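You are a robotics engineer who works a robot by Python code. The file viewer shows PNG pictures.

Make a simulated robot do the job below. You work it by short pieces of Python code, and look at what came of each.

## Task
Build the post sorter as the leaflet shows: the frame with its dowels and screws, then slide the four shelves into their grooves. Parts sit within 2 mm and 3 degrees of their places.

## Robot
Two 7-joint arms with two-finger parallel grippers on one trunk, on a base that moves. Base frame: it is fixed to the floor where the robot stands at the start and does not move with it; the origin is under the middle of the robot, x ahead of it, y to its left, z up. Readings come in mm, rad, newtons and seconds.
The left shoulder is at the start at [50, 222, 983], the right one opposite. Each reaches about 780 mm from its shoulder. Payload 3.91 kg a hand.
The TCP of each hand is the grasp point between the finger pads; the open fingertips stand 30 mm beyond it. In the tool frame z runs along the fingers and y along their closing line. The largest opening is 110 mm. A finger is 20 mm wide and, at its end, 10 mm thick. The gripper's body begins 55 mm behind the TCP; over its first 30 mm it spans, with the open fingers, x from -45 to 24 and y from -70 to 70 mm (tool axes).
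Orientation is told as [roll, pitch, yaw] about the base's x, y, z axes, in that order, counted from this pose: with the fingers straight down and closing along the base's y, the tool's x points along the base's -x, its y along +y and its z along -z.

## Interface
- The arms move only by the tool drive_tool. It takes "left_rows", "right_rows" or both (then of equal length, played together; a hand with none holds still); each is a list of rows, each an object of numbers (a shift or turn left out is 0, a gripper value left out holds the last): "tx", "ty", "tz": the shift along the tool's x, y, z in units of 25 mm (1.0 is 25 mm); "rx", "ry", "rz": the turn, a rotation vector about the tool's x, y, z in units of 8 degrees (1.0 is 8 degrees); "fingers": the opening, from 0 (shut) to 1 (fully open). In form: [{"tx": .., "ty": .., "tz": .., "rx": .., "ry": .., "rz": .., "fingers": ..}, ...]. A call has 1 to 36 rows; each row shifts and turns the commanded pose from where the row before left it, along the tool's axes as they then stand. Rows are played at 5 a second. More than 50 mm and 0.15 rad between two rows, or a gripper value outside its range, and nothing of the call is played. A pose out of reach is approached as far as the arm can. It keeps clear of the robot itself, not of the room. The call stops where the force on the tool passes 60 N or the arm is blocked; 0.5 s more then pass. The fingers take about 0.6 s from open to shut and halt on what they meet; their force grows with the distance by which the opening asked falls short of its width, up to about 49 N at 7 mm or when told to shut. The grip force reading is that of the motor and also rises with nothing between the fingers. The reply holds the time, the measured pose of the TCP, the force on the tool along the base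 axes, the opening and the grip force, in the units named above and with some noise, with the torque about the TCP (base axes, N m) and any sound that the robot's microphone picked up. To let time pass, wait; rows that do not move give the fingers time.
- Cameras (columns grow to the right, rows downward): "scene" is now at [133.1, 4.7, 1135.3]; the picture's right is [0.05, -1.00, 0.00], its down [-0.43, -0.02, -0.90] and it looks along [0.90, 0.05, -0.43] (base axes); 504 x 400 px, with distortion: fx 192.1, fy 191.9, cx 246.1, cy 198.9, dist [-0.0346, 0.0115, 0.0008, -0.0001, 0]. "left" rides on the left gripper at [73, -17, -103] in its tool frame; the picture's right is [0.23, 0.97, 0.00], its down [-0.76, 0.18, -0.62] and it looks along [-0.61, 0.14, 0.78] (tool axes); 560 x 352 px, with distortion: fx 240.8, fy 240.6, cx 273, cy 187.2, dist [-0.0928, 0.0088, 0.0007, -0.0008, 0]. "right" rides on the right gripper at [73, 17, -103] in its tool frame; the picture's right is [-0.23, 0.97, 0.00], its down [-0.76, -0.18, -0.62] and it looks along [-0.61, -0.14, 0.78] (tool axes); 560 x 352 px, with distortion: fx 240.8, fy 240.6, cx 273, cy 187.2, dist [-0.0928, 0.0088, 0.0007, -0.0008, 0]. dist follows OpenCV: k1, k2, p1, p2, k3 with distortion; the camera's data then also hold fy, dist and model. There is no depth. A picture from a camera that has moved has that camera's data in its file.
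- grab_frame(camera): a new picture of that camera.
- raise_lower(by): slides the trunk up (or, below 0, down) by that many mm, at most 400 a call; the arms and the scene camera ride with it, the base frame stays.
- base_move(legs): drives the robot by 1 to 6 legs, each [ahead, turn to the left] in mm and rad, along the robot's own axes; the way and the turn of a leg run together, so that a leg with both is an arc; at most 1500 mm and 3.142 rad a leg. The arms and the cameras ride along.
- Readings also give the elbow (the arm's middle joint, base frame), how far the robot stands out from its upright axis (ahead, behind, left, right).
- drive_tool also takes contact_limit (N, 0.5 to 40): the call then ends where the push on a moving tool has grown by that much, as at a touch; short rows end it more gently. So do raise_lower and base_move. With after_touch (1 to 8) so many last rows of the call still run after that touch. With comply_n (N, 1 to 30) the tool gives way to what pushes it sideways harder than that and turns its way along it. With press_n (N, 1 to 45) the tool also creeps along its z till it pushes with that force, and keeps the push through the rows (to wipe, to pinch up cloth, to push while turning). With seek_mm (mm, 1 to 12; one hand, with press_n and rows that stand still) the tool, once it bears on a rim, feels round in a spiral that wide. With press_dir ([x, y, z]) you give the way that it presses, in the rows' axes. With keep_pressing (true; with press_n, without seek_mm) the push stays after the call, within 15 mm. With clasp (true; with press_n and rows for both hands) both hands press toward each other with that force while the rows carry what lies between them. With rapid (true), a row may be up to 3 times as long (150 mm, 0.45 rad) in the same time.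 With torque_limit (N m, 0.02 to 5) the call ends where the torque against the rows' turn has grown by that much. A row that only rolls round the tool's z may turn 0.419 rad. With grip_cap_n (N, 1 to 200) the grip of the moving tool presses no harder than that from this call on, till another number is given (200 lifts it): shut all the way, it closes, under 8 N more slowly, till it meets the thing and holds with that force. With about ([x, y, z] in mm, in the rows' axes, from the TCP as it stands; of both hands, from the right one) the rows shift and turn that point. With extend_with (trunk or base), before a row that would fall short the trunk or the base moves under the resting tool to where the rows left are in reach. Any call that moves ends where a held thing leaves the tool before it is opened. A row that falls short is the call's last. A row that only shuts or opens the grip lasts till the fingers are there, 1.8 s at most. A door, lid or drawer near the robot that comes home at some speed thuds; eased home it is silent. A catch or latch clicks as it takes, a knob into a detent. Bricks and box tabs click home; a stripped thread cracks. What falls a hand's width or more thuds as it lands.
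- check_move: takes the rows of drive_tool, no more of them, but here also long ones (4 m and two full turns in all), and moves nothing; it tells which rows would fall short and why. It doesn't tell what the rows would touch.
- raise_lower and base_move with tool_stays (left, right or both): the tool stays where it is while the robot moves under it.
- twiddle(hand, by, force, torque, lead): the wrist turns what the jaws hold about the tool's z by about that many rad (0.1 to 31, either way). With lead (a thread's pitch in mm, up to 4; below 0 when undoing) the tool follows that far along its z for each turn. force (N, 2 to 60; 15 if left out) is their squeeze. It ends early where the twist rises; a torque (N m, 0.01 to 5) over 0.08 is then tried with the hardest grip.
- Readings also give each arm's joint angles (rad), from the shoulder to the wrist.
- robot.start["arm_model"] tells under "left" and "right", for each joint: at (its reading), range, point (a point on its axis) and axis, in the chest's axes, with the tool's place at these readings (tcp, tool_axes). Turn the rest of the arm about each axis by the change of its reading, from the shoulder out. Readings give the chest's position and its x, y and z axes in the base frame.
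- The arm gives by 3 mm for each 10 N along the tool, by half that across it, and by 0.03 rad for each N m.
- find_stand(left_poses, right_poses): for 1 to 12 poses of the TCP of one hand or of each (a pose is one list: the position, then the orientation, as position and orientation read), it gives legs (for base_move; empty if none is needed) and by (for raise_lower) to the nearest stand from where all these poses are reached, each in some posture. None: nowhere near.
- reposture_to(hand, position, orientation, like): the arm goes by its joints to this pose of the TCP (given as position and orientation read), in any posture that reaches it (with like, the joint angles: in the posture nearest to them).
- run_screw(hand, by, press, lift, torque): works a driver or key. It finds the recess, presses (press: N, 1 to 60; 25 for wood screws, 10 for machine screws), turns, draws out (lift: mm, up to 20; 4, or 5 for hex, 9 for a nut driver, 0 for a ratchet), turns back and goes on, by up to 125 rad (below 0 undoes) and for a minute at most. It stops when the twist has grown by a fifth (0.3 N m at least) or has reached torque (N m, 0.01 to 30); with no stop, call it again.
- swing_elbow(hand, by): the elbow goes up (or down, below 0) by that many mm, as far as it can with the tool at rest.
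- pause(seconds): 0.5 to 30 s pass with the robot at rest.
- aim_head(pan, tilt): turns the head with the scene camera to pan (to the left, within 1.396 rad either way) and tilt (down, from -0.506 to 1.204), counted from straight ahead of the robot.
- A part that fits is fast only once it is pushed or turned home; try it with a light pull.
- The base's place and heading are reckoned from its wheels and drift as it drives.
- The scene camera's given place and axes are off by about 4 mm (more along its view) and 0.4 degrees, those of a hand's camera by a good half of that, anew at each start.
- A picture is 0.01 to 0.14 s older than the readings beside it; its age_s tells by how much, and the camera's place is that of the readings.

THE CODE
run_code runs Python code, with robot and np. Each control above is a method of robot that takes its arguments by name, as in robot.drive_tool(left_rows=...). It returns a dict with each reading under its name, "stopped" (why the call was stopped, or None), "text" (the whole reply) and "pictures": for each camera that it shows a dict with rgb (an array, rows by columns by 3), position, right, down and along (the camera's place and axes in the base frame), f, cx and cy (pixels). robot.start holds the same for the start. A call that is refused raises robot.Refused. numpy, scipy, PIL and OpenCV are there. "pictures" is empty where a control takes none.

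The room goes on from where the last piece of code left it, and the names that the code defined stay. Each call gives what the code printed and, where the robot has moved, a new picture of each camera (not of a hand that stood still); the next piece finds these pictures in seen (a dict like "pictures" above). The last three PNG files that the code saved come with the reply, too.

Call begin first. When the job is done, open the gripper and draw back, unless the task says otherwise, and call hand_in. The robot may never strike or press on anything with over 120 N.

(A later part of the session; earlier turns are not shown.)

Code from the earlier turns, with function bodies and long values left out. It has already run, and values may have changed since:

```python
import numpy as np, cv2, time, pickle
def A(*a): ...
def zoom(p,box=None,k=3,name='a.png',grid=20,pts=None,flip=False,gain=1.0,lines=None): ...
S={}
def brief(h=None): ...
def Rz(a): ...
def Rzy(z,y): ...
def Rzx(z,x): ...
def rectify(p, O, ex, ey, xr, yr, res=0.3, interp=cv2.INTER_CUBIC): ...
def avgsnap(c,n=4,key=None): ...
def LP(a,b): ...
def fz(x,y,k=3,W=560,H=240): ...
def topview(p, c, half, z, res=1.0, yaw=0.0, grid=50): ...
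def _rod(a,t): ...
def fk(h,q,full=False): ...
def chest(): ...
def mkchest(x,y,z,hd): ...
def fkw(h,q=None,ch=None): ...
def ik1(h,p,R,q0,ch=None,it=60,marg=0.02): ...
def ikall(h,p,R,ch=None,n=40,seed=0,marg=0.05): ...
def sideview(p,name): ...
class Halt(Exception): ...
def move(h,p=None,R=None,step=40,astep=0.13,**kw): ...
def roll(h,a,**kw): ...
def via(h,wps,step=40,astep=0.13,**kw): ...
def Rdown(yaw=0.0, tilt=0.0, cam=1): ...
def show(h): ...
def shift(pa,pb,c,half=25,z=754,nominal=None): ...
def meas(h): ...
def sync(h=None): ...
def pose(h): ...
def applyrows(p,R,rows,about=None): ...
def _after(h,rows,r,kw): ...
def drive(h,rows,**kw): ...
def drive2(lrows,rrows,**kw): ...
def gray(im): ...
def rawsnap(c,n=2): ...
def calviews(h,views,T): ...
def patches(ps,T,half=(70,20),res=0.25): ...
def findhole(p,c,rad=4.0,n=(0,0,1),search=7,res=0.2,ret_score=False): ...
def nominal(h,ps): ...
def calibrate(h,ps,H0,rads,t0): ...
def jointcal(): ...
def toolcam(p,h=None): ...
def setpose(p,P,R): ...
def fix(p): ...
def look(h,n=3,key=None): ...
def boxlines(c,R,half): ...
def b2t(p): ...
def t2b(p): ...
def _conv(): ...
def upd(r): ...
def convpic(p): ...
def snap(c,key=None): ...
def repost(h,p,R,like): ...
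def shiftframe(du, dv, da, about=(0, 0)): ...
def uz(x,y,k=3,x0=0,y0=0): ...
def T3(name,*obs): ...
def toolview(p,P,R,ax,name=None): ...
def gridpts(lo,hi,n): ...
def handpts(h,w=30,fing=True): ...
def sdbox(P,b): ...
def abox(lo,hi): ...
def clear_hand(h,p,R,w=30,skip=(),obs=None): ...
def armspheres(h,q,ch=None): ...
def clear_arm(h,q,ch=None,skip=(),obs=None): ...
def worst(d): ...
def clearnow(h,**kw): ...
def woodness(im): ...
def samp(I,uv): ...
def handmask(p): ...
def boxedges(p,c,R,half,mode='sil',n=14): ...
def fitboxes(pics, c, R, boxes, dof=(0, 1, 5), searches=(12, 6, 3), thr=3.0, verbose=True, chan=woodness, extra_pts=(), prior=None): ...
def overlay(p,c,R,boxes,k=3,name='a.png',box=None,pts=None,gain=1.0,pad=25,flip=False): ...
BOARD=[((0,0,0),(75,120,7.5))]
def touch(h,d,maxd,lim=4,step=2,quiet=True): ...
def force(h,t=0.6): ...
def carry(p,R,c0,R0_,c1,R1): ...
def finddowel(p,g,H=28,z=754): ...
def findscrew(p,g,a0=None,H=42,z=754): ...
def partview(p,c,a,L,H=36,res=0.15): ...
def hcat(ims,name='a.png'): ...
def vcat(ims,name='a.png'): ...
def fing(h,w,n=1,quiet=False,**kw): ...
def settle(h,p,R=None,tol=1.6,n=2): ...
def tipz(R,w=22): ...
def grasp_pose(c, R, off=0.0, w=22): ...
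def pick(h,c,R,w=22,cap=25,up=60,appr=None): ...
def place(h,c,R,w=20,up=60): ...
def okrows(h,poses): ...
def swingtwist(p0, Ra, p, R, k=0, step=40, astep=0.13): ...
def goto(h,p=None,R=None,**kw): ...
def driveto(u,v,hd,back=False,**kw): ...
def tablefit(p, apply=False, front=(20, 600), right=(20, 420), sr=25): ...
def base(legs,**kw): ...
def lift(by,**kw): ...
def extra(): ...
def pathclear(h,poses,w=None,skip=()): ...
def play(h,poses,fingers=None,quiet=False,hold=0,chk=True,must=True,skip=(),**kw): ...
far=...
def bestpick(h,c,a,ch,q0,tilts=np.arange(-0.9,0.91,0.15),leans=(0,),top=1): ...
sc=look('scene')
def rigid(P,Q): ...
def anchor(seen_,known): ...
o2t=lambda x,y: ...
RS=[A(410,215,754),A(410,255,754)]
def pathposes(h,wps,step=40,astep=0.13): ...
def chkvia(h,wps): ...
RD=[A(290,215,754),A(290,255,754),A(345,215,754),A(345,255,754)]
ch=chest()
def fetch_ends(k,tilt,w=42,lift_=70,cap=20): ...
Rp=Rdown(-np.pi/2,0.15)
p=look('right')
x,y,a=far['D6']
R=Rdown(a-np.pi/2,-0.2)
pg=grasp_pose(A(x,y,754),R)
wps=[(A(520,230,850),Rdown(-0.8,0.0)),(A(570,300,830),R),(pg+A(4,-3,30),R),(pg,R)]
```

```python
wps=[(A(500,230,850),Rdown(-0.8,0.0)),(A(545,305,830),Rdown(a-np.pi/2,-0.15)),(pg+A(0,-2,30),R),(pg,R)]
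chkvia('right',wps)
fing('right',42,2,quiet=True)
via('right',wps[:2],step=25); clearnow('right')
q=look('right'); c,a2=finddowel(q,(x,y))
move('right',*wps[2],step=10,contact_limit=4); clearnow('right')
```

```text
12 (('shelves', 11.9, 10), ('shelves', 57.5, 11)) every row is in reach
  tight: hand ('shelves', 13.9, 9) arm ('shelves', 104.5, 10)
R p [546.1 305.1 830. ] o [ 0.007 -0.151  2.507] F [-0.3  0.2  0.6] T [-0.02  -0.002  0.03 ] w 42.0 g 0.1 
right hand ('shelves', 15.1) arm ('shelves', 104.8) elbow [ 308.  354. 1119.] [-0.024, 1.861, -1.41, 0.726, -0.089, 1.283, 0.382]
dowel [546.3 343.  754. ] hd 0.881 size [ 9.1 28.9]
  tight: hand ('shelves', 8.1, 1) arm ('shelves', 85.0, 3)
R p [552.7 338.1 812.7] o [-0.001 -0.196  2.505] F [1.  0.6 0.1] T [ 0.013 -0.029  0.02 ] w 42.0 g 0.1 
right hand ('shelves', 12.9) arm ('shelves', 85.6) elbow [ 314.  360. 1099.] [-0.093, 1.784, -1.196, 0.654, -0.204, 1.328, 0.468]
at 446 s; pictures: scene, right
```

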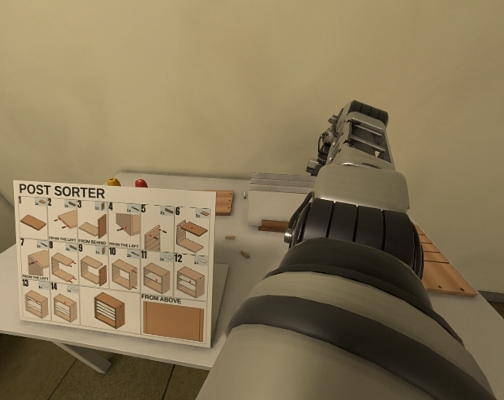

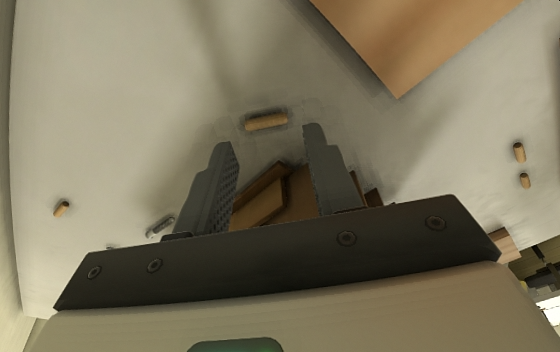

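```python
q=look('right'); c,a2=finddowel(q,(x,y))
pick('right',c,R,w=42,cap=20,up=30)
via('right',[(A(556,300,830),Rdown(a-np.pi/2,-0.15)),(A(500,230,850),Rdown(-0.8,-0.15))],step=20)
Rp=Rdown(-np.pi/2,-0.2)
chkvia('right',[(A(290,245,830),Rp),(A(290,250,782),Rp)])
if S['right_grip_width']>25:
    move('right',A(290,245,830),Rp); place('right',RD[1],Rp,w=40); p=look('right'); finddowel(p,RD[1])
```

```text
dowel [547.7 343.  754. ] hd 0.932 size [ 9.7 29.8]
  tight: hand ('shelves', 12.6, 0) arm ('shelves', 87.7, 0)
  tight: hand ('shelves', 12.6, 1) arm ('shelves', 63.6, 1)
touch [552.4 339.3 781.8] F [ 0.6 -0.2  0.4] T [ 0.003 -0.03  -0.01 ]
off [ 0.2 -0.4  0.4]
R p [552.4 339.1 781.8] o [ 0.002 -0.205  2.506] F [ 0.1  0.  -0.2] T [-0.002  0.02   0.03 ] w 29.4 g 18.4 
  tight: hand ('shelves', 12.6, 0) arm ('shelves', 71.8, 0)
R p [552.5 338.  810.7] o [ 0.002 -0.205  2.506] F [-0.1 -0.2  0.6] T [ 0.01   0.001 -0.02 ] w 29.4 g 18.5 
  tight: hand ('shelves', 13.3, 0) arm ('shelves', 91.2, 0)
R p [497.6 229.8 851.5] o [-0.001 -0.151  2.34 ] F [-0.1  1.   0.3] T [-0.021  0.008 -0.01 ] w 29.4 g 19.2 
8 (('shelves', 55.1, 0), ('shelves', 129.8, 7)) every row is in reach
R p [291.1 245.6 826.7] o [ 0.001 -0.204  1.574] F [-0.2  0.6  0.1] T [ 0.031 -0.007  0.   ] w 29.4 g 18.6 
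touch [290.9 248.1 782.6] F [ 0.4 -0.1 -0.4] T [ 0.003 -0.03  -0.01 ]
dowel [292.2 256.2 754. ] hd -0.002 size [ 8.7 29.3]
at 461 s; pictures: scene, right
```

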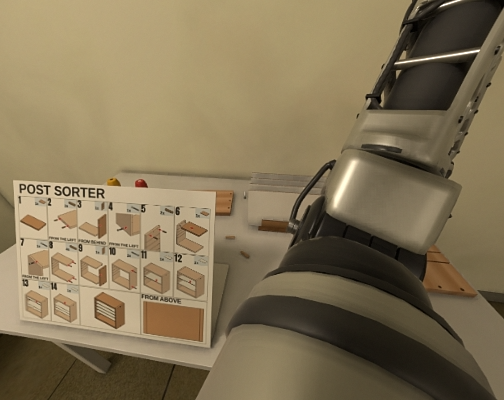

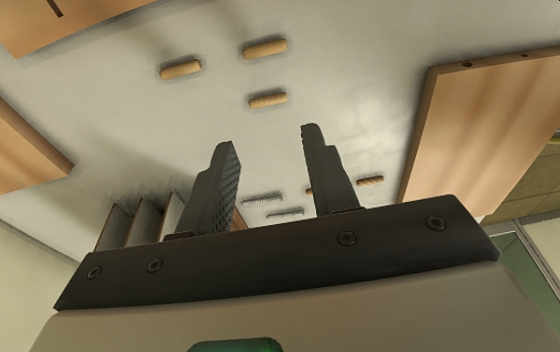

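```python
x,y,a=far['D8']
print(bestpick('right',(x,y),a-np.pi/2,chest(),[0.6,1.5,-1,0.8,-1.5,1.3,0.6],tilts=np.arange(0.2,0.61,0.05),top=4))
R=Rdown(a-np.pi/2,0.42); pg=grasp_pose(A(x,y,754),R)
wps=[(A(480,230,860),Rdown(-0.8,0.1)),(A(540,260,950),Rdown(-0.3,0.3)),(A(620,540,950),R),(pg+A(0,0,70),R),(pg,R)]
chkvia('right',wps)
fing('right',42,2,quiet=True)
via('right',wps[:4]); clearnow('right')
q=look('right',key='far2'); c,a2=finddowel(q,(x,y))
ims=[]
for k in('S3','S4'): cc,aa=findscrew(q,far[k][:2],far[k][2]); ims.append(partview(q,cc,aa,50,res=.2))
hcat(ims)
```

```text
[(31.7, 1, np.float64(0.45), 0, 'wall', 31.1, 'shelves', 27.7, array([ 0.82,  1.34, -0.93,  0.82, -2.  ,  1.12,  0.99])), (28.4, 1, np.float64(0.5), 0, 'shelves', 33.6, 'shelves', 24.4, array([ 0.78,  1.36, -0.94,  0.89, -2.04,  1.09,  1.07])), (np.float64(27.472900883012876), 1, np.float64(0.4), 0, 'wall', 23.8, 'shelves', 31.2, array([ 0.87,  1.3 , -0.92,  0.73, -1.98,  1.16,  0.91])), (21.9, 1, np.float64(0.55), 0, 'shelves', 24.4, 'shelves', 17.9, array([ 0.74,  1.39, -0.94,  0.95, -2.09,  1.06,  1.16]))]
25 (('wall', 26.7, 22), ('shelves', 44.5, 24)) every row is in reach
R p [643.  558.  854.1] o [0.001 0.421 2.923] F [-0.5  0.1 -0.4] T [-0.021  0.008  0.   ] w 41.8 g 0.0 
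right hand ('wall', 27.0) arm ('leaf', 85.3) elbow [ 306.  530. 1141.] [-1.011, 2.3, -0.613, 0.848, -0.049, 0.714, 0.524]
dowel [649.7 555.8 754. ] hd 1.354 size [ 8.3 29.3]
screw [566.5 600.  754. ] hd 0.46
screw [563.5 512.  754. ] hd 1.32
at 468 s; pictures: scene, right, a.png
```

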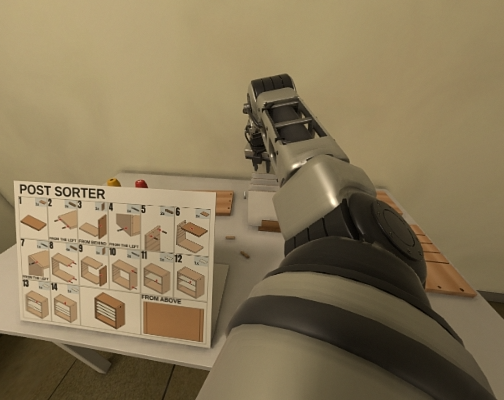

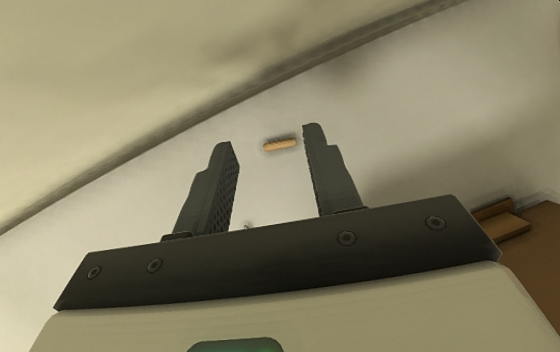

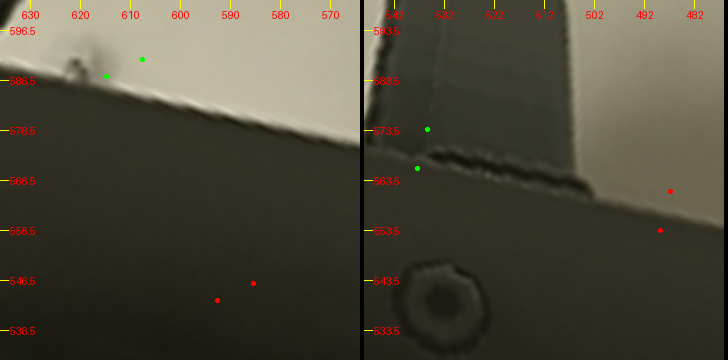

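```python
pick('right',c,R,w=42,cap=20,up=70); clearnow('right')
Rp=Rdown(-np.pi/2,0.42)
wps=[(A(630,540,950),R),(A(540,260,950),Rdown(-0.3,0.3)),(A(480,220,860),Rdown(-0.9,0.2)),(A(345,215,840),Rdown(-np.pi/2,0.2)),(A(345,265,800),Rdown(-np.pi/2,0.2))]
chkvia('right',wps)
```

```text
touch [643.5 558.7 780.8] F [-1.1  0.9  0.8] T [0.02  0.002 0.03 ]
off [ 0.2  1.5 -0.7]
R p [643.8 555.9 782.1] o [-0.009  0.428  2.93 ] F [ 0.1 -0.1  3.4] T [-0.039 -0.014 -0.03 ] w 29.2 g 19.2 
R p [644.7 556.7 848.6] o [-0.006  0.42   2.932] F [ 0.4  0.3 -0.8] T [ 0.03   0.003 -0.02 ] w 29.2 g 19.3 
right hand ('wall', 25.2) arm ('shelves', 104.4) elbow [ 318.  468. 1126.] [-0.845, 2.079, -0.215, 0.852, -0.803, 0.805, 0.824]
24 (('shelves', 20.1, 23), ('shelves', 64.7, 23)) every row is in reach
at 474 s; pictures: scene, right
```

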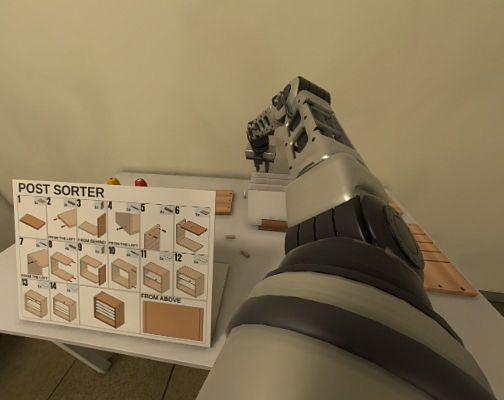

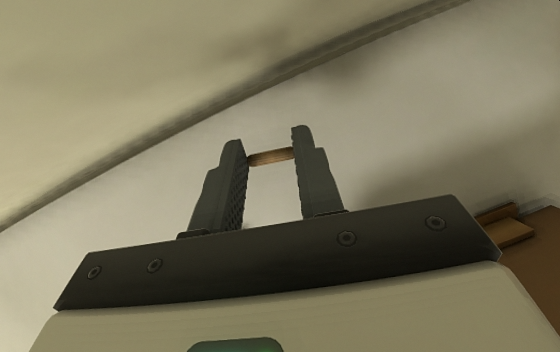

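```python
via('right',wps[:4],quiet=True)
place('right',A(345,255,754),Rdown(-np.pi/2,0.22),w=40); p=look('right'); finddowel(p,RD[3])
via('right',[(A(480,220,860),Rdown(-0.9,0.2)),(A(540,260,950),Rdown(-0.3,0.2)),(A(565,570,950),Rdown(0,0.1))],fingers=70); clearnow('right')
q=look('right',key='far2'); ims=[]
for k,g in(('S3',(565,618,0.07)),('S4',(551,526,1.33))): cc,aa=findscrew(q,g[:2],g[2]); far[k]=(cc[0],cc[1],aa); ims.append(partview(q,cc,aa,50,res=.2))
hcat(ims)
```

```text
touch [344.6 260.1 781.8] F [ 1.   0.8 -0.9] T [-0.039 -0.014 -0.01 ]
dowel [344.7 259.9 754. ] hd -0.002 size [ 8.4 29.4]
R p [561.5 567.9 948.9] o [0.002 0.095 3.142] F [-0.4 -0.9 -0.3] T [ 0.013 -0.029  0.   ] w 70.2 g 0.1 
right hand ('shelves', 57.3) arm ('leaf', 132.2) elbow [ 294.  435. 1188.] [-0.368, 2.147, -0.351, 0.997, -0.735, 1.258, 0.562]
screw [563. 618. 754.] hd 0.11
screw [551.5 524.5 754. ] hd 1.41
at 491 s; pictures: scene, right, a.png
```

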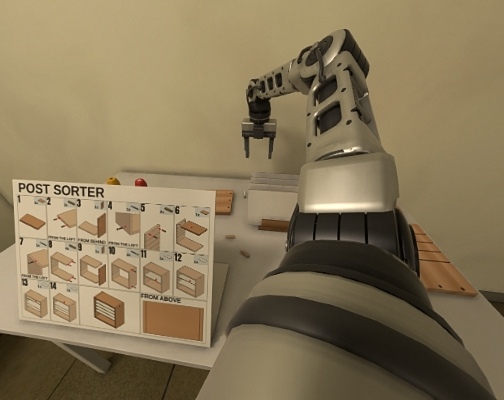

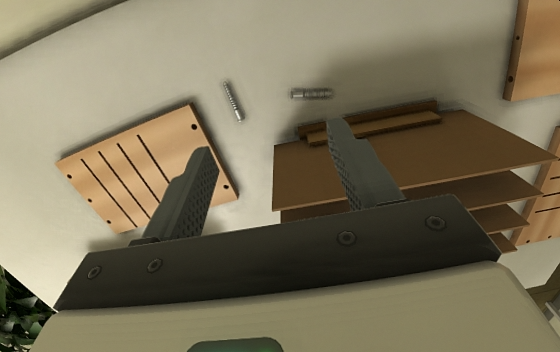

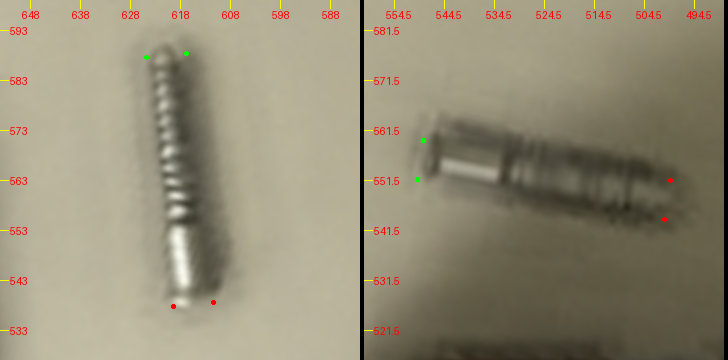

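```python
c=A(564,619.7,754); R=Rdown(0.07,0.05); pg=grasp_pose(c,R)
chkvia('right',[(pg+A(0,0,160),R),(pg,R)])
fing('right',22,3,quiet=True)
via('right',[(pg+A(0,0,160),R),(pg+A(0,0,60),R)],quiet=True); clearnow('right')
q=look('right'); cc,aa=findscrew(q,c,0.07)
pick('right',c,R,up=160)
Rp=Rdown(0,0.05)
wps=[(A(540,260,945),Rp),(A(500,235,850),Rp),(A(410,215,830),Rp),(A(410,215,782),Rp)]
chkvia('right',wps)
if S['right_grip_width']>4:
    via('right',wps[:3],quiet=True); place('right',RS[0],Rp); p=look('right'); findscrew(p,RS[0],0)
```

```text
6 (('shelves', 17.8, 5), ('shelves', 55.4, 5)) every row is in reach
right hand ('shelves', 18.0) arm ('leaf', 102.0) elbow [ 317.  484. 1130.] [-0.888, 2.105, -0.038, 0.873, -0.618, 1.115, 0.494]
screw [563.  618.7 754. ] hd 0.1
touch [562.8 618.9 780.8] F [-0.9  0.4 -0.3] T [ 0.022 -0.018  0.   ]
off [ 0.1 -0.7  0.3]
R p [562.2 620.6 780.4] o [ 0.     0.045 -3.068] F [ 0.8 -0.   0.6] T [ 0.002 -0.02   0.01 ] w 5.6 g 26.0 
R p [562.3 620.5 941.1] o [ 0.001  0.045 -3.068] F [-0.6  0.   0.1] T [-0.022  0.018 -0.01 ] w 5.6 g 25.9 
18 (('shelves', 38.7, 7), ('shelves', 101.9, 17)) every row is in reach
!! cmd off [-0.3  3.  -6.2]
touch [410.3 213.3 781.3] F [-0.5  0.2 -0.5] T [-0.029 -0.013  0.04 ]
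screw [394. 211. 754.] hd 0.08
at 513 s; pictures: scene, right
```

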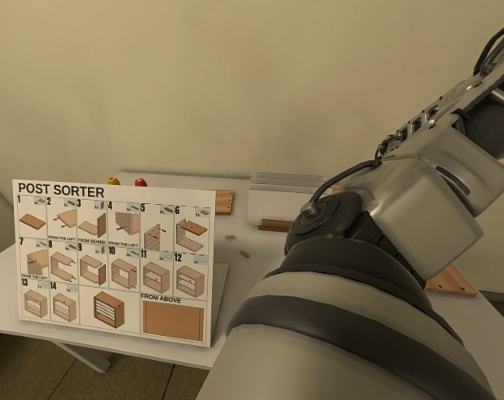

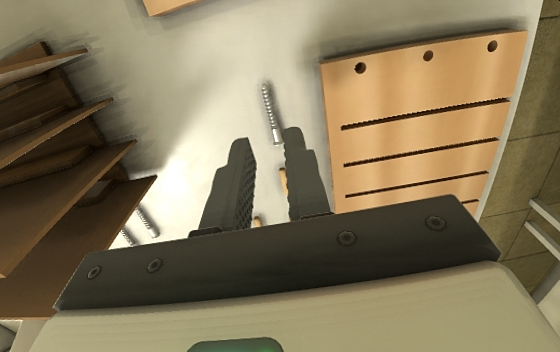

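```python
c=A(551.3,522.5,754); R=Rdown(1.39-np.pi/2,-0.15); pg=grasp_pose(c,R)
wps=[(A(500,235,850),Rp),(A(540,260,945),Rdown(0,0)),(pg+A(0,0,160),Rdown(1.39-np.pi/2,-0.1)),(pg+A(0,0,50),R),(pg,R)]
chkvia('right',wps)
fing('right',64,3,quiet=True)
via('right',wps[:3],quiet=True); clearnow('right')
via('right',wps[3:4],step=20); clearnow('right')
q=look('right'); cc,aa=findscrew(q,c,1.39); hcat([partview(q,c,1.39,50,res=.2)])
```

```text
18 (('shelves', 13.6, 15), ('shelves', 60.4, 17)) every row is in reach
right hand ('shelves', 35.9) arm ('wall', 109.9) elbow [ 308.  417. 1170.] [-0.363, 2.059, -0.387, 0.848, -0.648, 1.464, 0.583]
  tight: hand ('shelves', 13.6, 5) arm ('wall', 98.8, 5)
R p [555.3 521.2 829.3] o [-0.002 -0.148  2.965] F [ 0.6 -0.3 -0.1] T [-0.021  0.008  0.02 ] w 63.8 g 0.1 
right hand ('shelves', 13.5) arm ('wall', 100.3) elbow [ 324.  428. 1110.] [-0.714, 1.911, -0.164, 0.803, -0.616, 1.312, 0.536]
screw [555.3 525.  754. ] hd 1.48
at 520 s; pictures: scene, right, a.png
```

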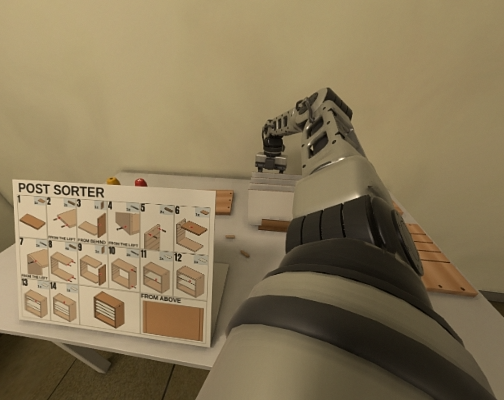

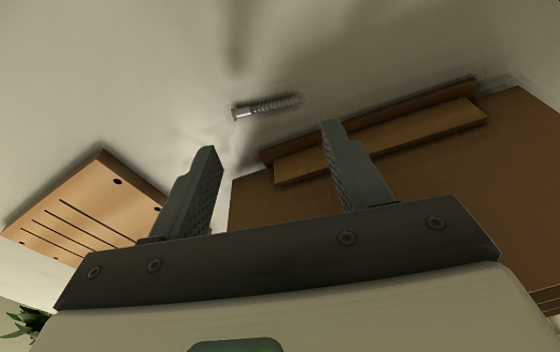

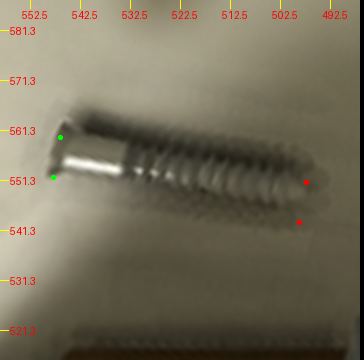

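```python
c=A(553,522.5,754); R=Rdown(1.41-np.pi/2,-0.15)
pick('right',c,R,w=64,cap=12,up=15)
q=look('right'); zoom(q,(180,80,380,220),k=4,gain=1.5)
Rp=Rdown(np.pi/2,-0.15)
wps=[(A(565,520,950),R),(A(540,250,945),Rdown(0,-0.05)),(A(470,215,850),Rdown(0,-0.1)),(A(240,215,830),Rdown(0.2,-0.1)),(A(220,250,830),Rp),(A(220,255,782),Rp)]
chkvia('right',wps)
```

```text
touch [555.2 523.1 781.3] F [-0.   0.2  0.9] T [-0.029 -0.013  0.01 ]
off [-1.9  1.3  0.1]
R p [556.  523.4 780.9] o [-0.001 -0.146  2.982] F [ 0.2 -0.6  1. ] T [-0.003  0.03  -0.04 ] w 49.0 g 12.5 
  tight: hand ('shelves', 13.5, 0) arm ('shelves', 74.0, 0)
R p [556.  523.3 795.6] o [-0.001 -0.146  2.982] F [-0.   0.2 -0.4] T [ 0.002 -0.02  -0.03 ] w 49.0 g 12.2 
34 (('shelves', 16.3, 0), ('wall', 89.2, 3)) every row is in reach
at 526 s; pictures: scene, right, a.png
```

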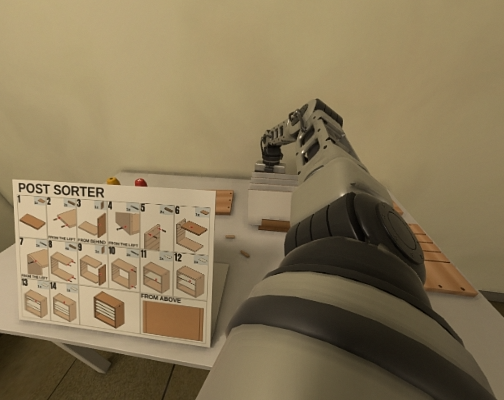

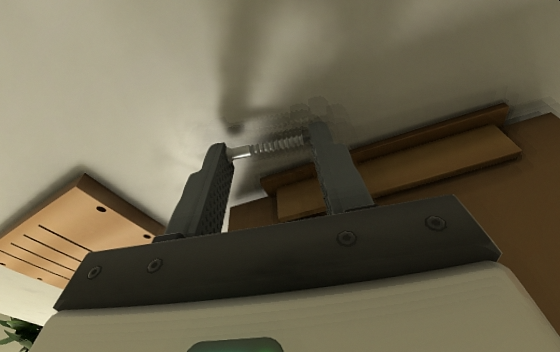

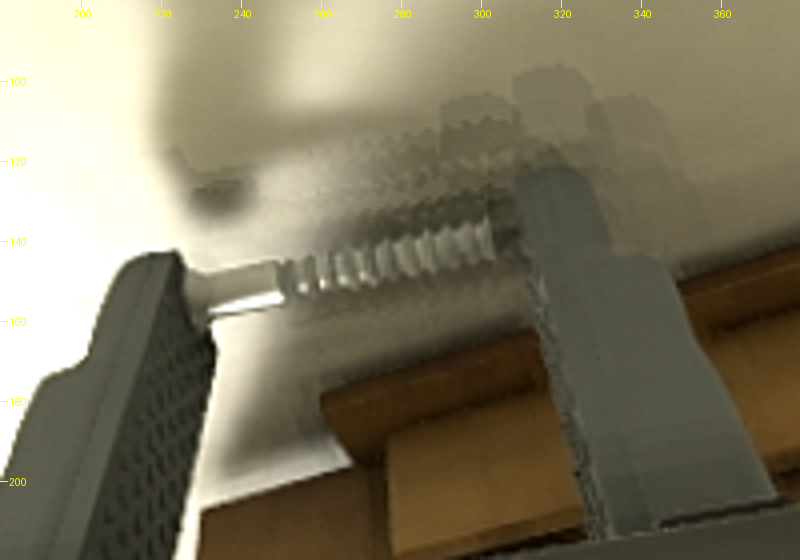

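```python
via('right',wps[:1],step=20); via('right',wps[1:5],step=25,astep=0.1)
if S['right_grip_width']>45:
    place('right',A(220,255,754),Rp,w=58); p=look('right'); cc,aa=findscrew(p,(220,255),0); hcat([partview(p,cc,aa,50,res=.25)])
```

```text
R p [565.9 518.4 952. ] o [ 0.002 -0.153  2.983] F [ 0.4 -0.2  0.3] T [-0.009 -0.011  0.   ] w 49.0 g 12.0 
R p [220.7 251.1 828.7] o [-0.004 -0.153 -1.565] F [ 0.7  0.3 -0.2] T [0.019 0.012 0.01 ] w 49.0 g 12.3 
touch [220.3 260.3 780.3] F [-0.7  0.3  0. ] T [-0.008 -0.021  0.01 ]
screw [219.5 257.5 754. ] hd -0.04
at 546 s; pictures: scene, right, a.png
```

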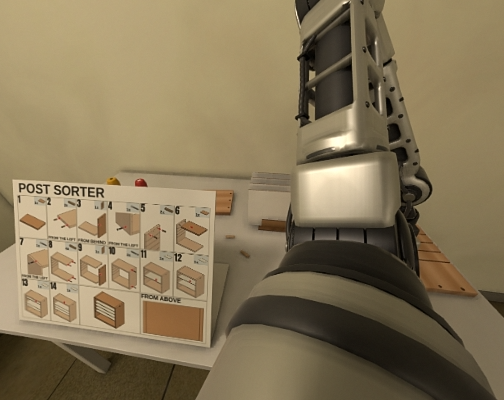

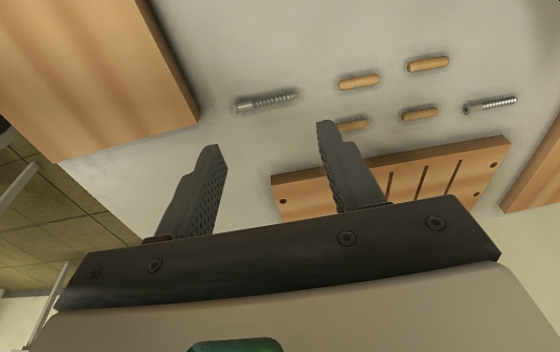

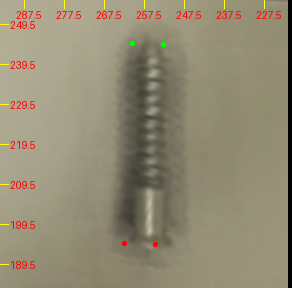

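```python
goto('right',A(330,330,960),Rdown(0.6,0.1)); clearnow('right')
upd(robot.aim_head(pan=0.2,tilt=0.6)); sc=look('scene'); zoom(sc,k=2,name='a.png',gain=1.3)
topview(sc,(100,1500),(900,800),0,2.0,grid=100).save('b.png')
```

```text
Traceback (most recent call last):
  File "code71", line 1, in <module>
    goto('right',A(330,330,960),Rdown(0.6,0.1)); clearnow('right')
    ~~~~^^^^^^^^^^^^^^^^^^^^^^^^^^^^^^^^^^^^^^^
Halt: right hand would fall short: row 6, 7, 8 (row 6: joint 1, 2 at its end (1 is at the shoulder); short by 12.0 mm and 0.07 rad; another posture of the arm reaches the last pose; with extend_with the robot looks for a place from which the rows are in reach)
at 546 s; pictures: scene
```

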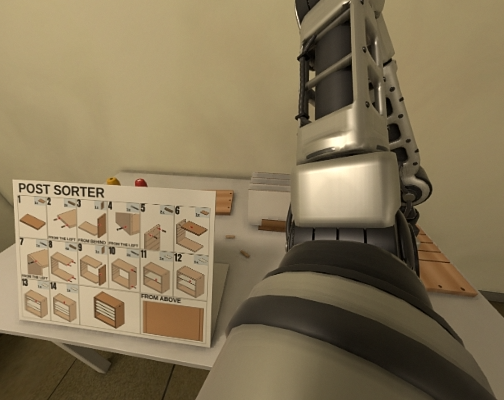

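```python
print(S['right_joint angles'])
via('right',[(A(260,215,840),Rdown(0.2,-0.1)),(A(470,215,860),Rdown(0,0)),(A(520,260,960),Rdown(0,0.2)),(A(500,400,1060),Rdown(0.2,0.5))]); clearnow('right')
upd(robot.aim_head(pan=0.2,tilt=0.6)); sc=look('scene'); zoom(sc,k=2,name='a.png',gain=1.3)
topview(sc,(100,1500),(900,800),0,2.0,grid=100).save('b.png')
```

```text
[-0.38, 2.489, -1.894, 2.414, -1.801, -0.452, -0.342]
Traceback (most recent call last):
  File "code72", line 2, in <module>
    via('right',[(A(260,215,840),Rdown(0.2,-0.1)),(A(470,215,860),Rdown(0,0)),(A(520,260,960),Rdown(0,0.2)),(A(500,400,1060),Rdown(0.2,0.5))]); clearnow('right')
    ~~~^^^^^^^^^^^^^^^^^^^^^^^^^^^^^^^^^^^^^^^^^^^^^^^^^^^^^^^^^^^^^^^^^^^^^^^^^^^^^^^^^^^^^^^^^^^^^^^^^^^^^^^^^^^^^^^^^^^^^^^^^^^^^^^^^^^^^^^
Halt: right hand would fall short: row 25, 26 (row 25: joint 1, 2 at its end (1 is at the shoulder); short by 4.0 mm and 0.0 rad; another posture of the arm reaches the last pose; with extend_with the robot looks for a place from which the rows are in reach)
at 546 s; pictures: scene
```

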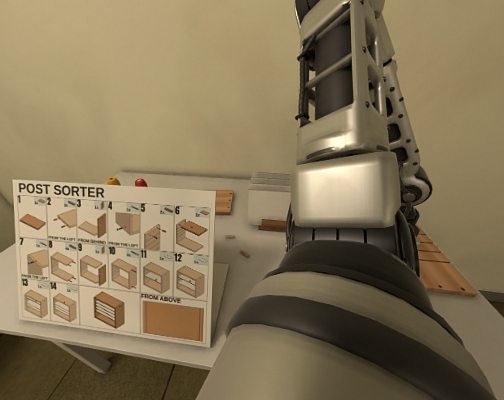

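```python
via('right',[(A(260,215,840),Rdown(0.2,-0.1)),(A(470,215,860),Rdown(0,0)),(A(540,260,980),Rdown(0,0.3))]); clearnow('right')
upd(robot.aim_head(pan=0.2,tilt=0.6)); sc=look('scene'); zoom(sc,k=2,name='a.png',gain=1.3)
topview(sc,(100,1500),(900,800),0,2.0,grid=100).save('b.png')
```

```text
R p [538.9 258.1 981.5] o [0.    0.298 3.136] F [0.6 0.7 0. ] T [0.009 0.011 0.   ] w 58.3 g 0.0 
right hand ('shelves', 74.5) arm ('leaf', 117.3) elbow [ 299.  475. 1188.] [-0.745, 2.279, -1.911, 1.241, -1.911, -1.267, 2.168]
at 553 s; pictures: scene, right, a.png, b.png
```

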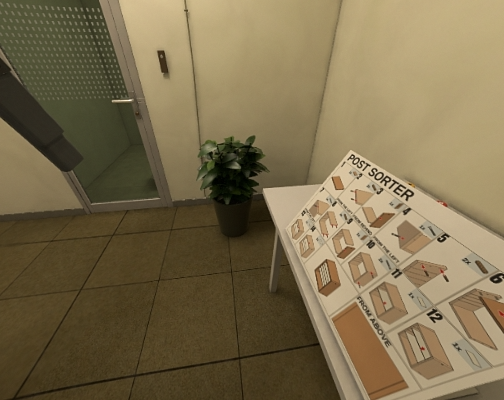

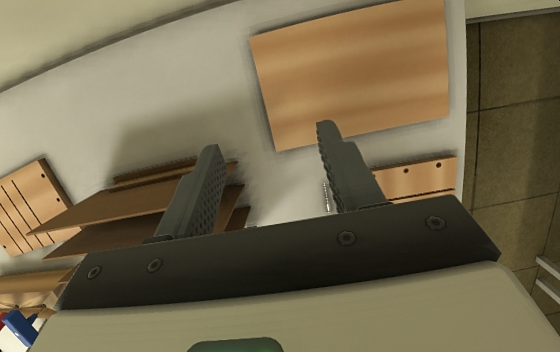

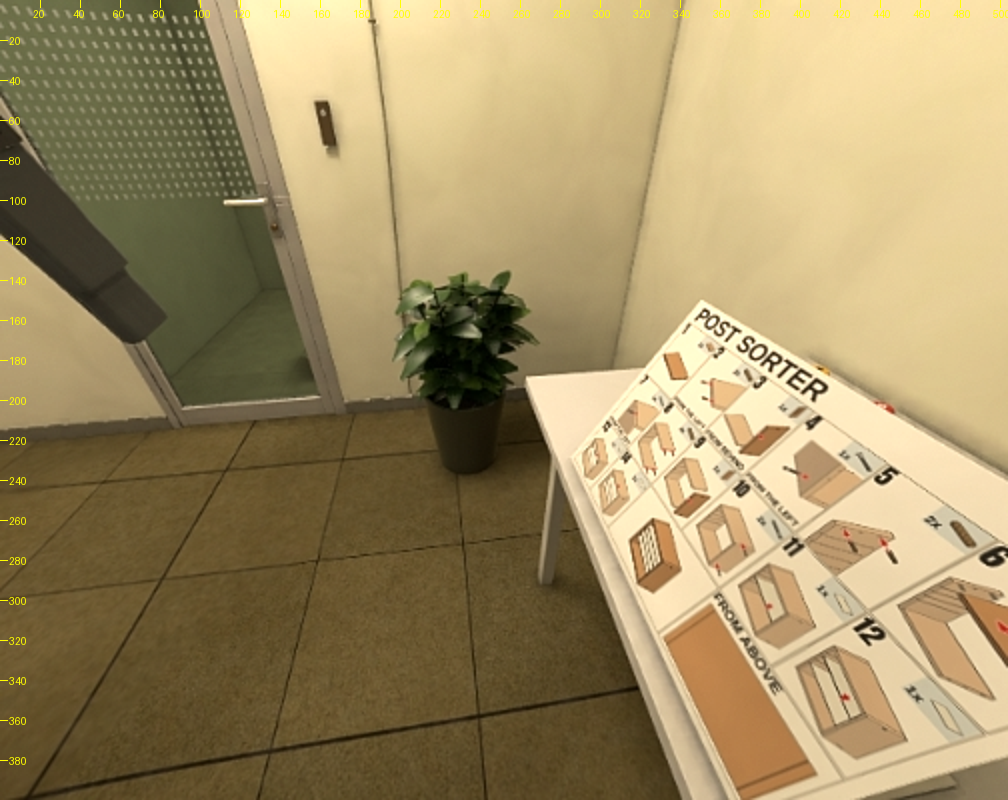

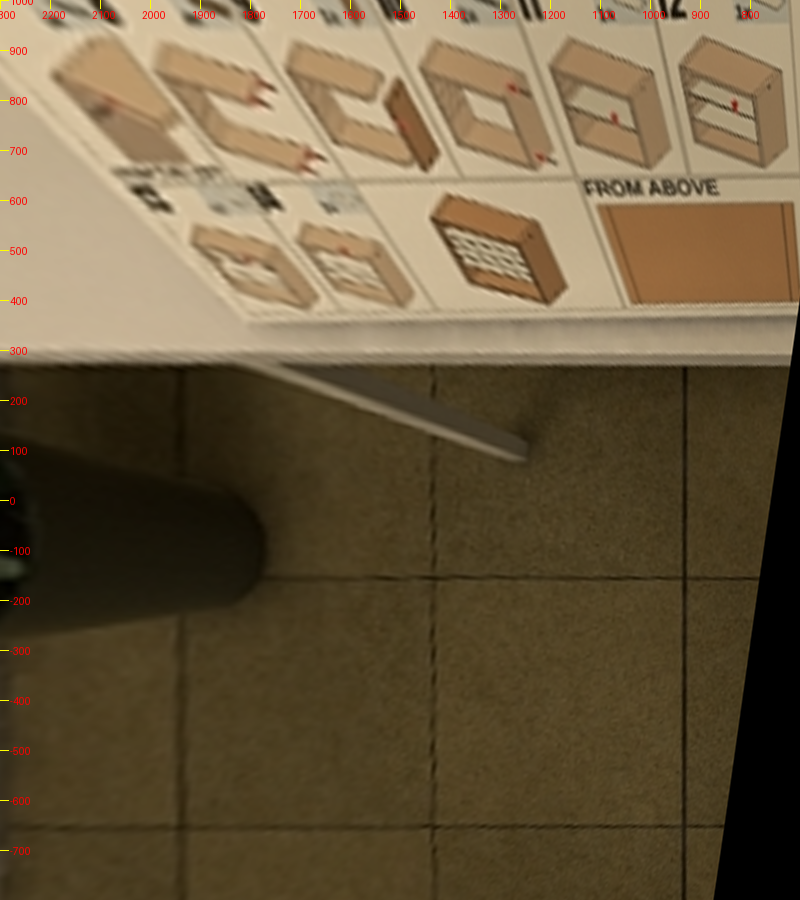

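```python
base([[0,-1.2]]); base([[-300,0]])
clearnow('right'); c,Rc=chest()
repost('right',c+Rc@A(400,-230,-20),Rc@Rdown(0,0.35),[1.97, 1.0, -1.471, 2.091, -1.47, 1.669, 1.056])
clearnow('left'); print(S['stands out'])
```

```text
base [-191.639  479.053    0.078] chest [-193.7  474.8 1051.4]
base [-491.68   452.601    0.072] chest [-492.5  454.9 1052. ]
right hand ('table', 516.1) arm ('table', 452.4) elbow [-293.    9. 1189.] [-0.745, 2.281, -1.909, 1.243, -1.911, -1.267, 2.164]
R p [ -79.2  253.6 1030.9] o [-0.003  0.352 -3.07 ] F [0.1 0.1 0.2] T [0.017 0.032 0.01 ] w 58.3 g 0.0 
[2.005, 1.052, -1.487, 2.108, -1.454, 1.681, 1.061] [-261.   -1. 1123.]
left hand ('leafs', 423.0) arm ('table', 480.2) elbow [-421.  954. 1165.] [2.676, 1.204, -1.559, 2.15, -0.855, 2.007, 1.103]
[454.0, 293.0, 555.0, 533.0]
at 567 s; pictures: scene, right, left
```

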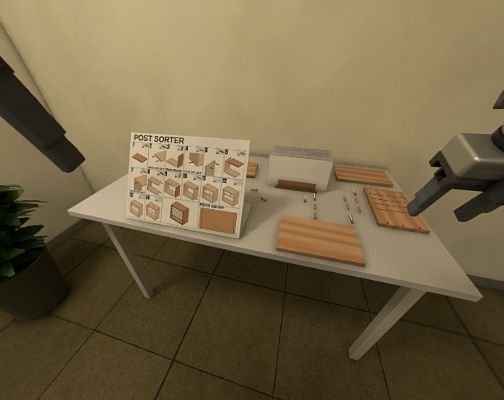

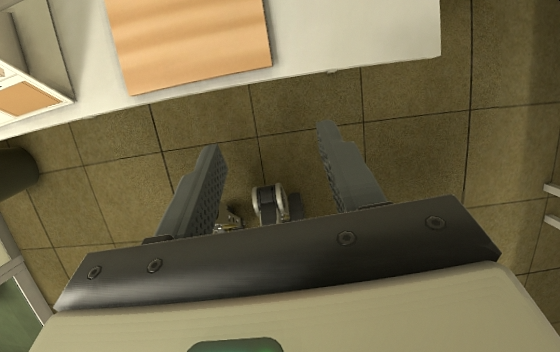

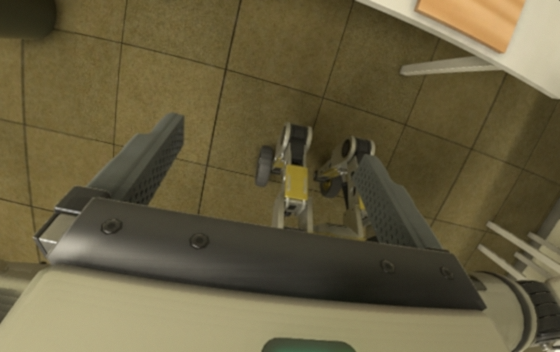

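```python
lift(105); brief()
driveto(-205,1095,-1.0)
upd(robot.aim_head(pan=0.7,tilt=0.6)); sc=look('scene'); clearnow('left'); clearnow('right')
topview(sc,(330,1000),(420,420),750,0.9).save('a.png')
```

```text
chest [-491.6  454.9 1157.9]
L p [-270.6  741.2 1255.6] o [ 0.004  0.299 -3.084] F [ 0.4 -0.4 -0.3] T [0.017 0.032 0.   ] w 110.0 g 0.1 
R p [ -77.1  253.3 1136.5] o [-0.003  0.352 -3.07 ] F [0.5 0.7 0. ] T [ 0.012 -0.019  0.   ] w 58.3 g 0.1 
base [-492.406  456.048    1.14 ] chest [-491.1  455.  1157.9]
base [-200.176 1105.094    1.153] chest [-204.6 1102.5 1158.3]
base [-204.055 1103.625   -0.979] chest [-204.6 1102.5 1158.3]
left hand ('leaf', 211.8) arm ('leaf', 195.3) elbow [ 264. 1289. 1271.] [2.667, 1.204, -1.548, 2.152, -0.855, 2.009, 1.105]
right hand ('leaf', 315.3) arm ('leaf', 453.0) elbow [-486.  679. 1230.] [2.019, 1.052, -1.501, 2.107, -1.45, 1.674, 1.063]
at 585 s; pictures: scene, right, left, a.png
```

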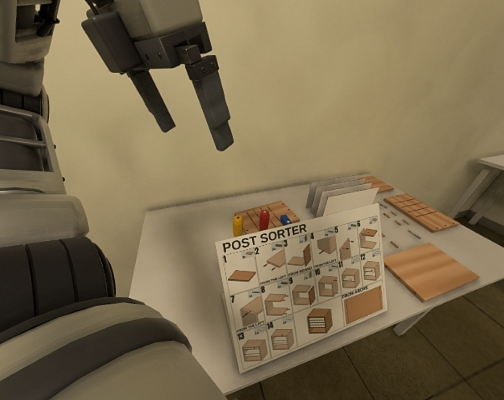

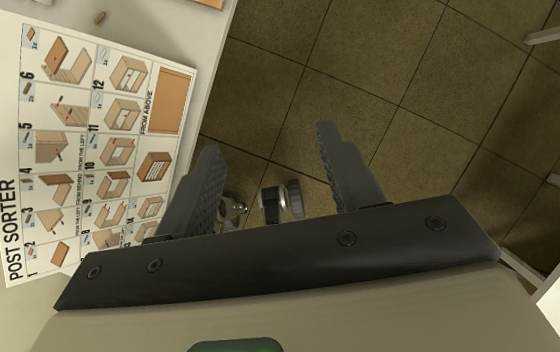

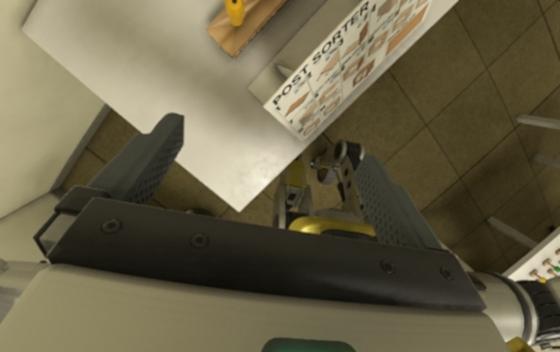

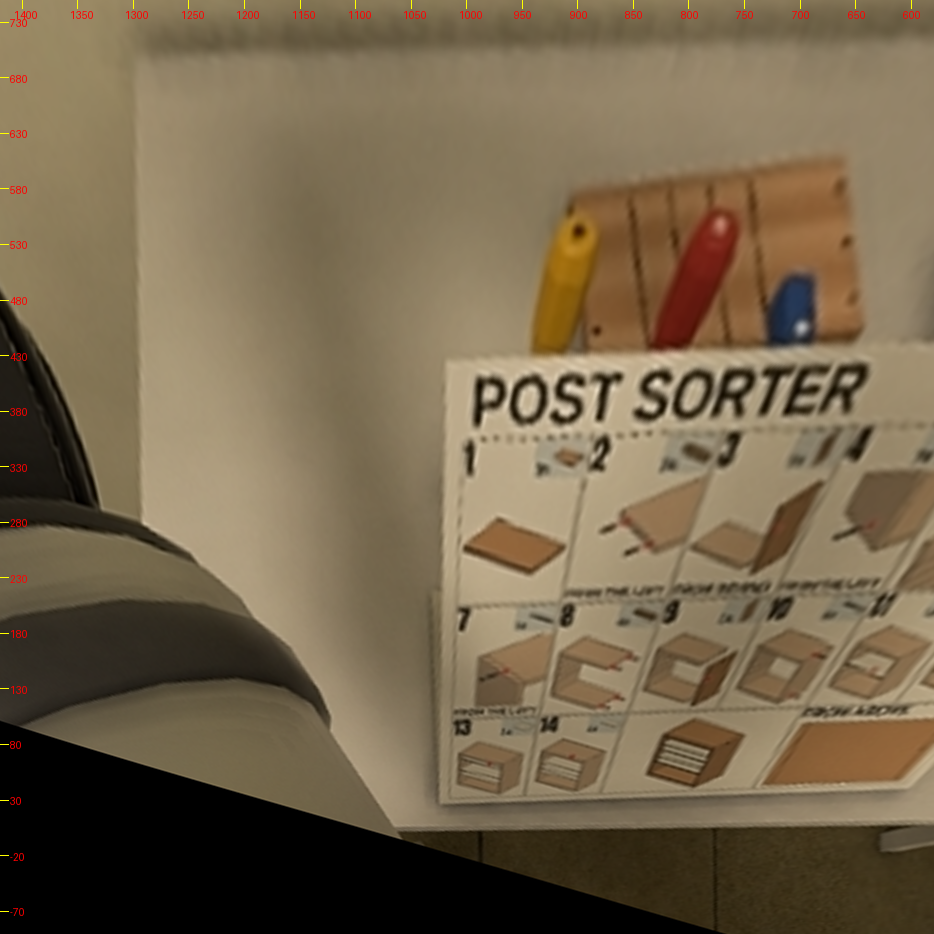

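```python
move('left',A(470,980,1060),Rdown(-1.3,0.35)); clearnow('left')
p=look('left',key='A1')
cA=A(488.7,780.2,757.5); RA=Rz(0.108)
def holesA(c,R): return np.array([c+R@A(x,y,7.5) for y in(-112.5,112.5) for x in(48,0,-48)])
K=holesA(cA,RA); print(K)
Fd=[findhole(p,k,search=20) for k in K]; print(Fd)
topview(p,(450,1000),(280,380),765,0.6).save('a.png')
```

```text
L p [ 470.4  982.6 1060.8] o [0.002 0.345 1.839] F [-0.2 -0.6  0.2] T [-0.011  0.009 -0.04 ] w 110.0 g 0.0 
left hand ('yel', 116.1) arm ('leaf', 184.1) elbow [ 290. 1279. 1193.] [1.977, 1.346, -1.82, 1.401, -1.414, 1.4, -0.274]
[[548.547 673.529 765.   ]
 [500.826 668.355 765.   ]
 [453.106 663.182 765.   ]
 [524.294 897.218 765.   ]
 [476.574 892.045 765.   ]
 [428.853 886.871 765.   ]]
[None, None, None, array([524.009, 904.369, 765.   ]), array([476.798, 898.426, 765.   ]), array([429.075, 892.609, 765.   ])]
at 588 s; pictures: scene, left, a.png
```

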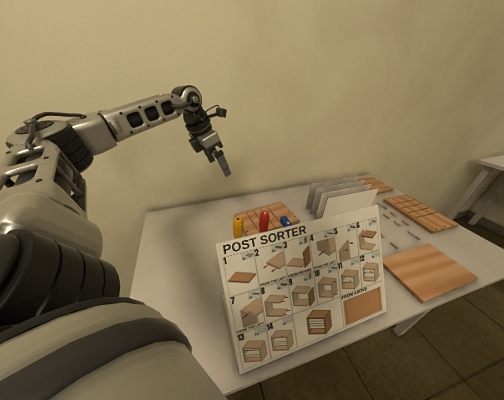

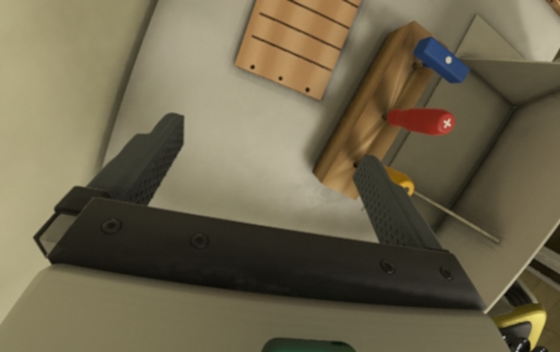

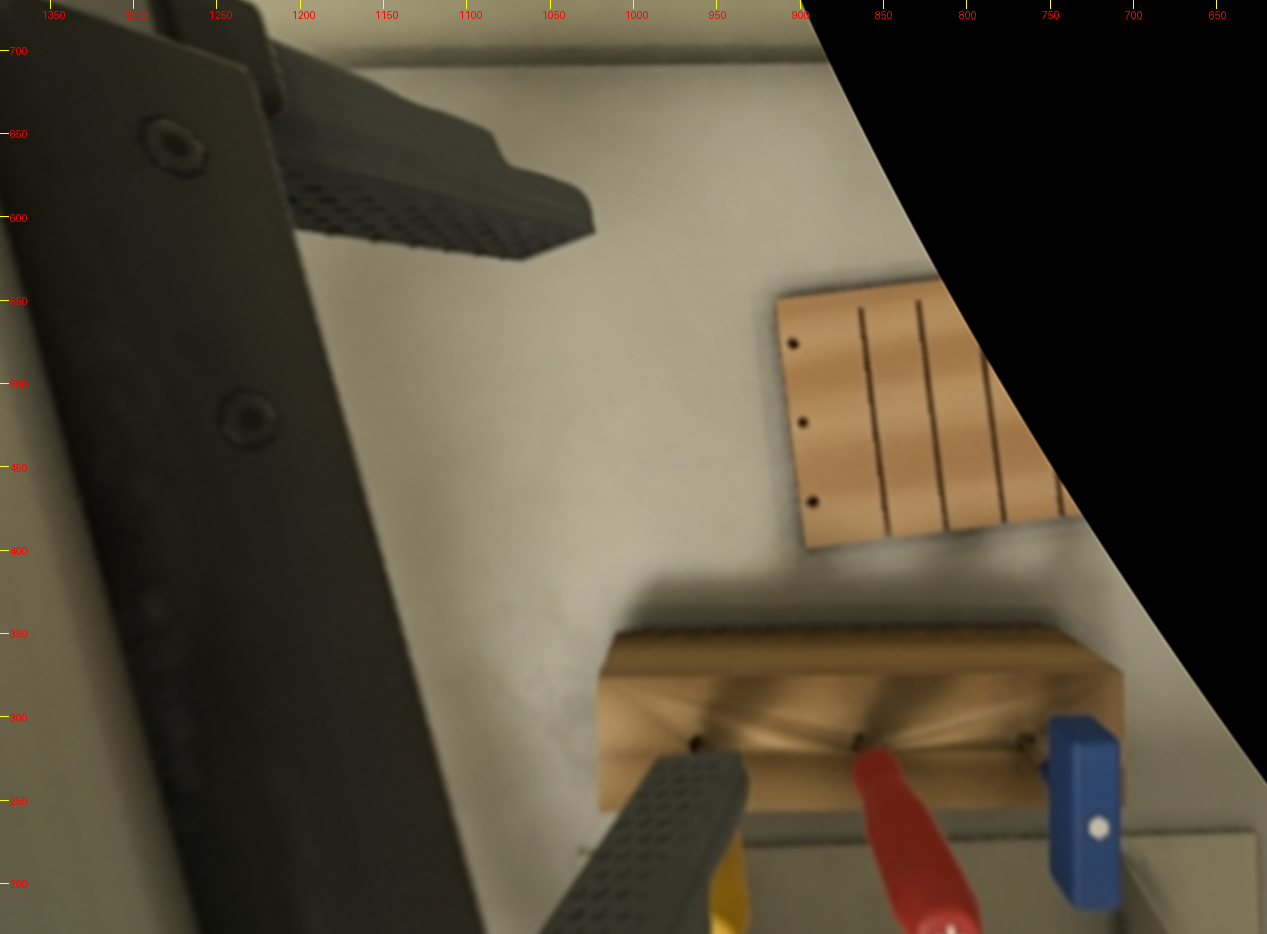

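```python
anchor(Fd[3:],K[3:])
def dragpose(c,R,loc,hd,tilt):
    Rg=Rdown(hd,tilt); X=c+R@A(loc[0],loc[1],7.5); low=Rg@A(-10 if tilt>0.02 else 0,0,30); return X-low,Rg
def press(h,depth=3.5):
    touch(h,(0,0,-1),20,5); p,R=pose(h); move(h,p+A(0,0,-depth),quiet=True); F,T=force(h); print('pressing',F,T)
pg,Rg=dragpose(cA,RA,(0,92),-np.pi/2+0.108,0.3)
pg2,Rg2=carry(pg,Rg,cA,RA,A(500,1070,757.5),np.eye(3))
chkvia('left',[(pg+A(0,0,60),Rg),(pg,Rg),(pg2,Rg2)])
move('left',pg+A(0,0,100),Rg); clearnow('left')
move('left',pg+A(0,0,10),Rg,step=20); clearnow('left')
press('left')
p,R=pose('left'); p1,R1=carry(p,R,cA,RA,A(500,1070,757.5),np.eye(3))
move('left',p1,R1,step=10,astep=0.03); clearnow('left')
move('left',p1+A(0,0,100)); move('left',A(490,1080,980),Rdown(-1.4,0.3)); p=look('left')
cA,RA=fitboxes([p],A(500,1070,757.5),np.eye(3),BOARD)
```

```text
shift [-0.1 -6.4] turn -0.0152 res 0.3
base [-200.902 1107.557   -0.995]
16 (('block', 54.7, 7), ('yel', 71.4, 7)) every row is in reach
L p [478.4 868.1 898.2] o [-0.005  0.302  1.677] F [ 0.2 -0.2  0. ] T [-0.03  -0.002 -0.03 ] w 110.0 g 0.1 
left hand ('T', 76.6) arm ('leaf', 127.5) elbow [ 310. 1149. 1150.] [1.532, 0.944, -1.84, 0.99, -1.278, 1.038, -0.496]
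L p [478.9 868.3 807.6] o [-0.001  0.301  1.677] F [-0.1 -0.6  0.9] T [ 0.03   0.002 -0.02 ] w 110.0 g 0.1 
left hand ('block', 55.0) arm ('yel', 76.2) elbow [ 299. 1126. 1106.] [1.325, 0.827, -1.838, 0.785, -1.168, 0.883, -0.639]
touch [479.6 869.3 797. ] F [0.8 0.4 0.9] T [ 0.015 -0.059  0.   ]
pressing [0.6 0.4 6.6] [ 0.044  0.074 -0.03 ]
L p [ 501.1 1157.5  797. ] o [0.    0.308 1.569] F [-0.1 -1.5  4.3] T [-0.029  0.118  0.04 ] w 110.0 g 0.0 
left hand ('table', 85.5) arm ('wall', 180.5) elbow [ 284. 1313. 1138.] [1.063, 1.48, -1.745, 1.08, -0.885, 0.841, -1.302]
L p [ 502.9 1158.3  890.1] o [-0.003  0.304  1.568] F [-0.3  0.2  0. ] T [ 0.04   0.003 -0.01 ] w 110.0 g 0.0 
L p [ 488.4 1080.6  980.3] o [0.001 0.3   1.741] F [-1.1 -0.4  0.3] T [ 0.032 -0.028  0.01 ] w 110.0 g 0.0 
fit [ 499.1 1065.1  757.5] rot [ 0.     0.    -0.022] n 39 med 0.06 sd [0.09 0.11 0.14]
at 603 s; pictures: scene, left
```

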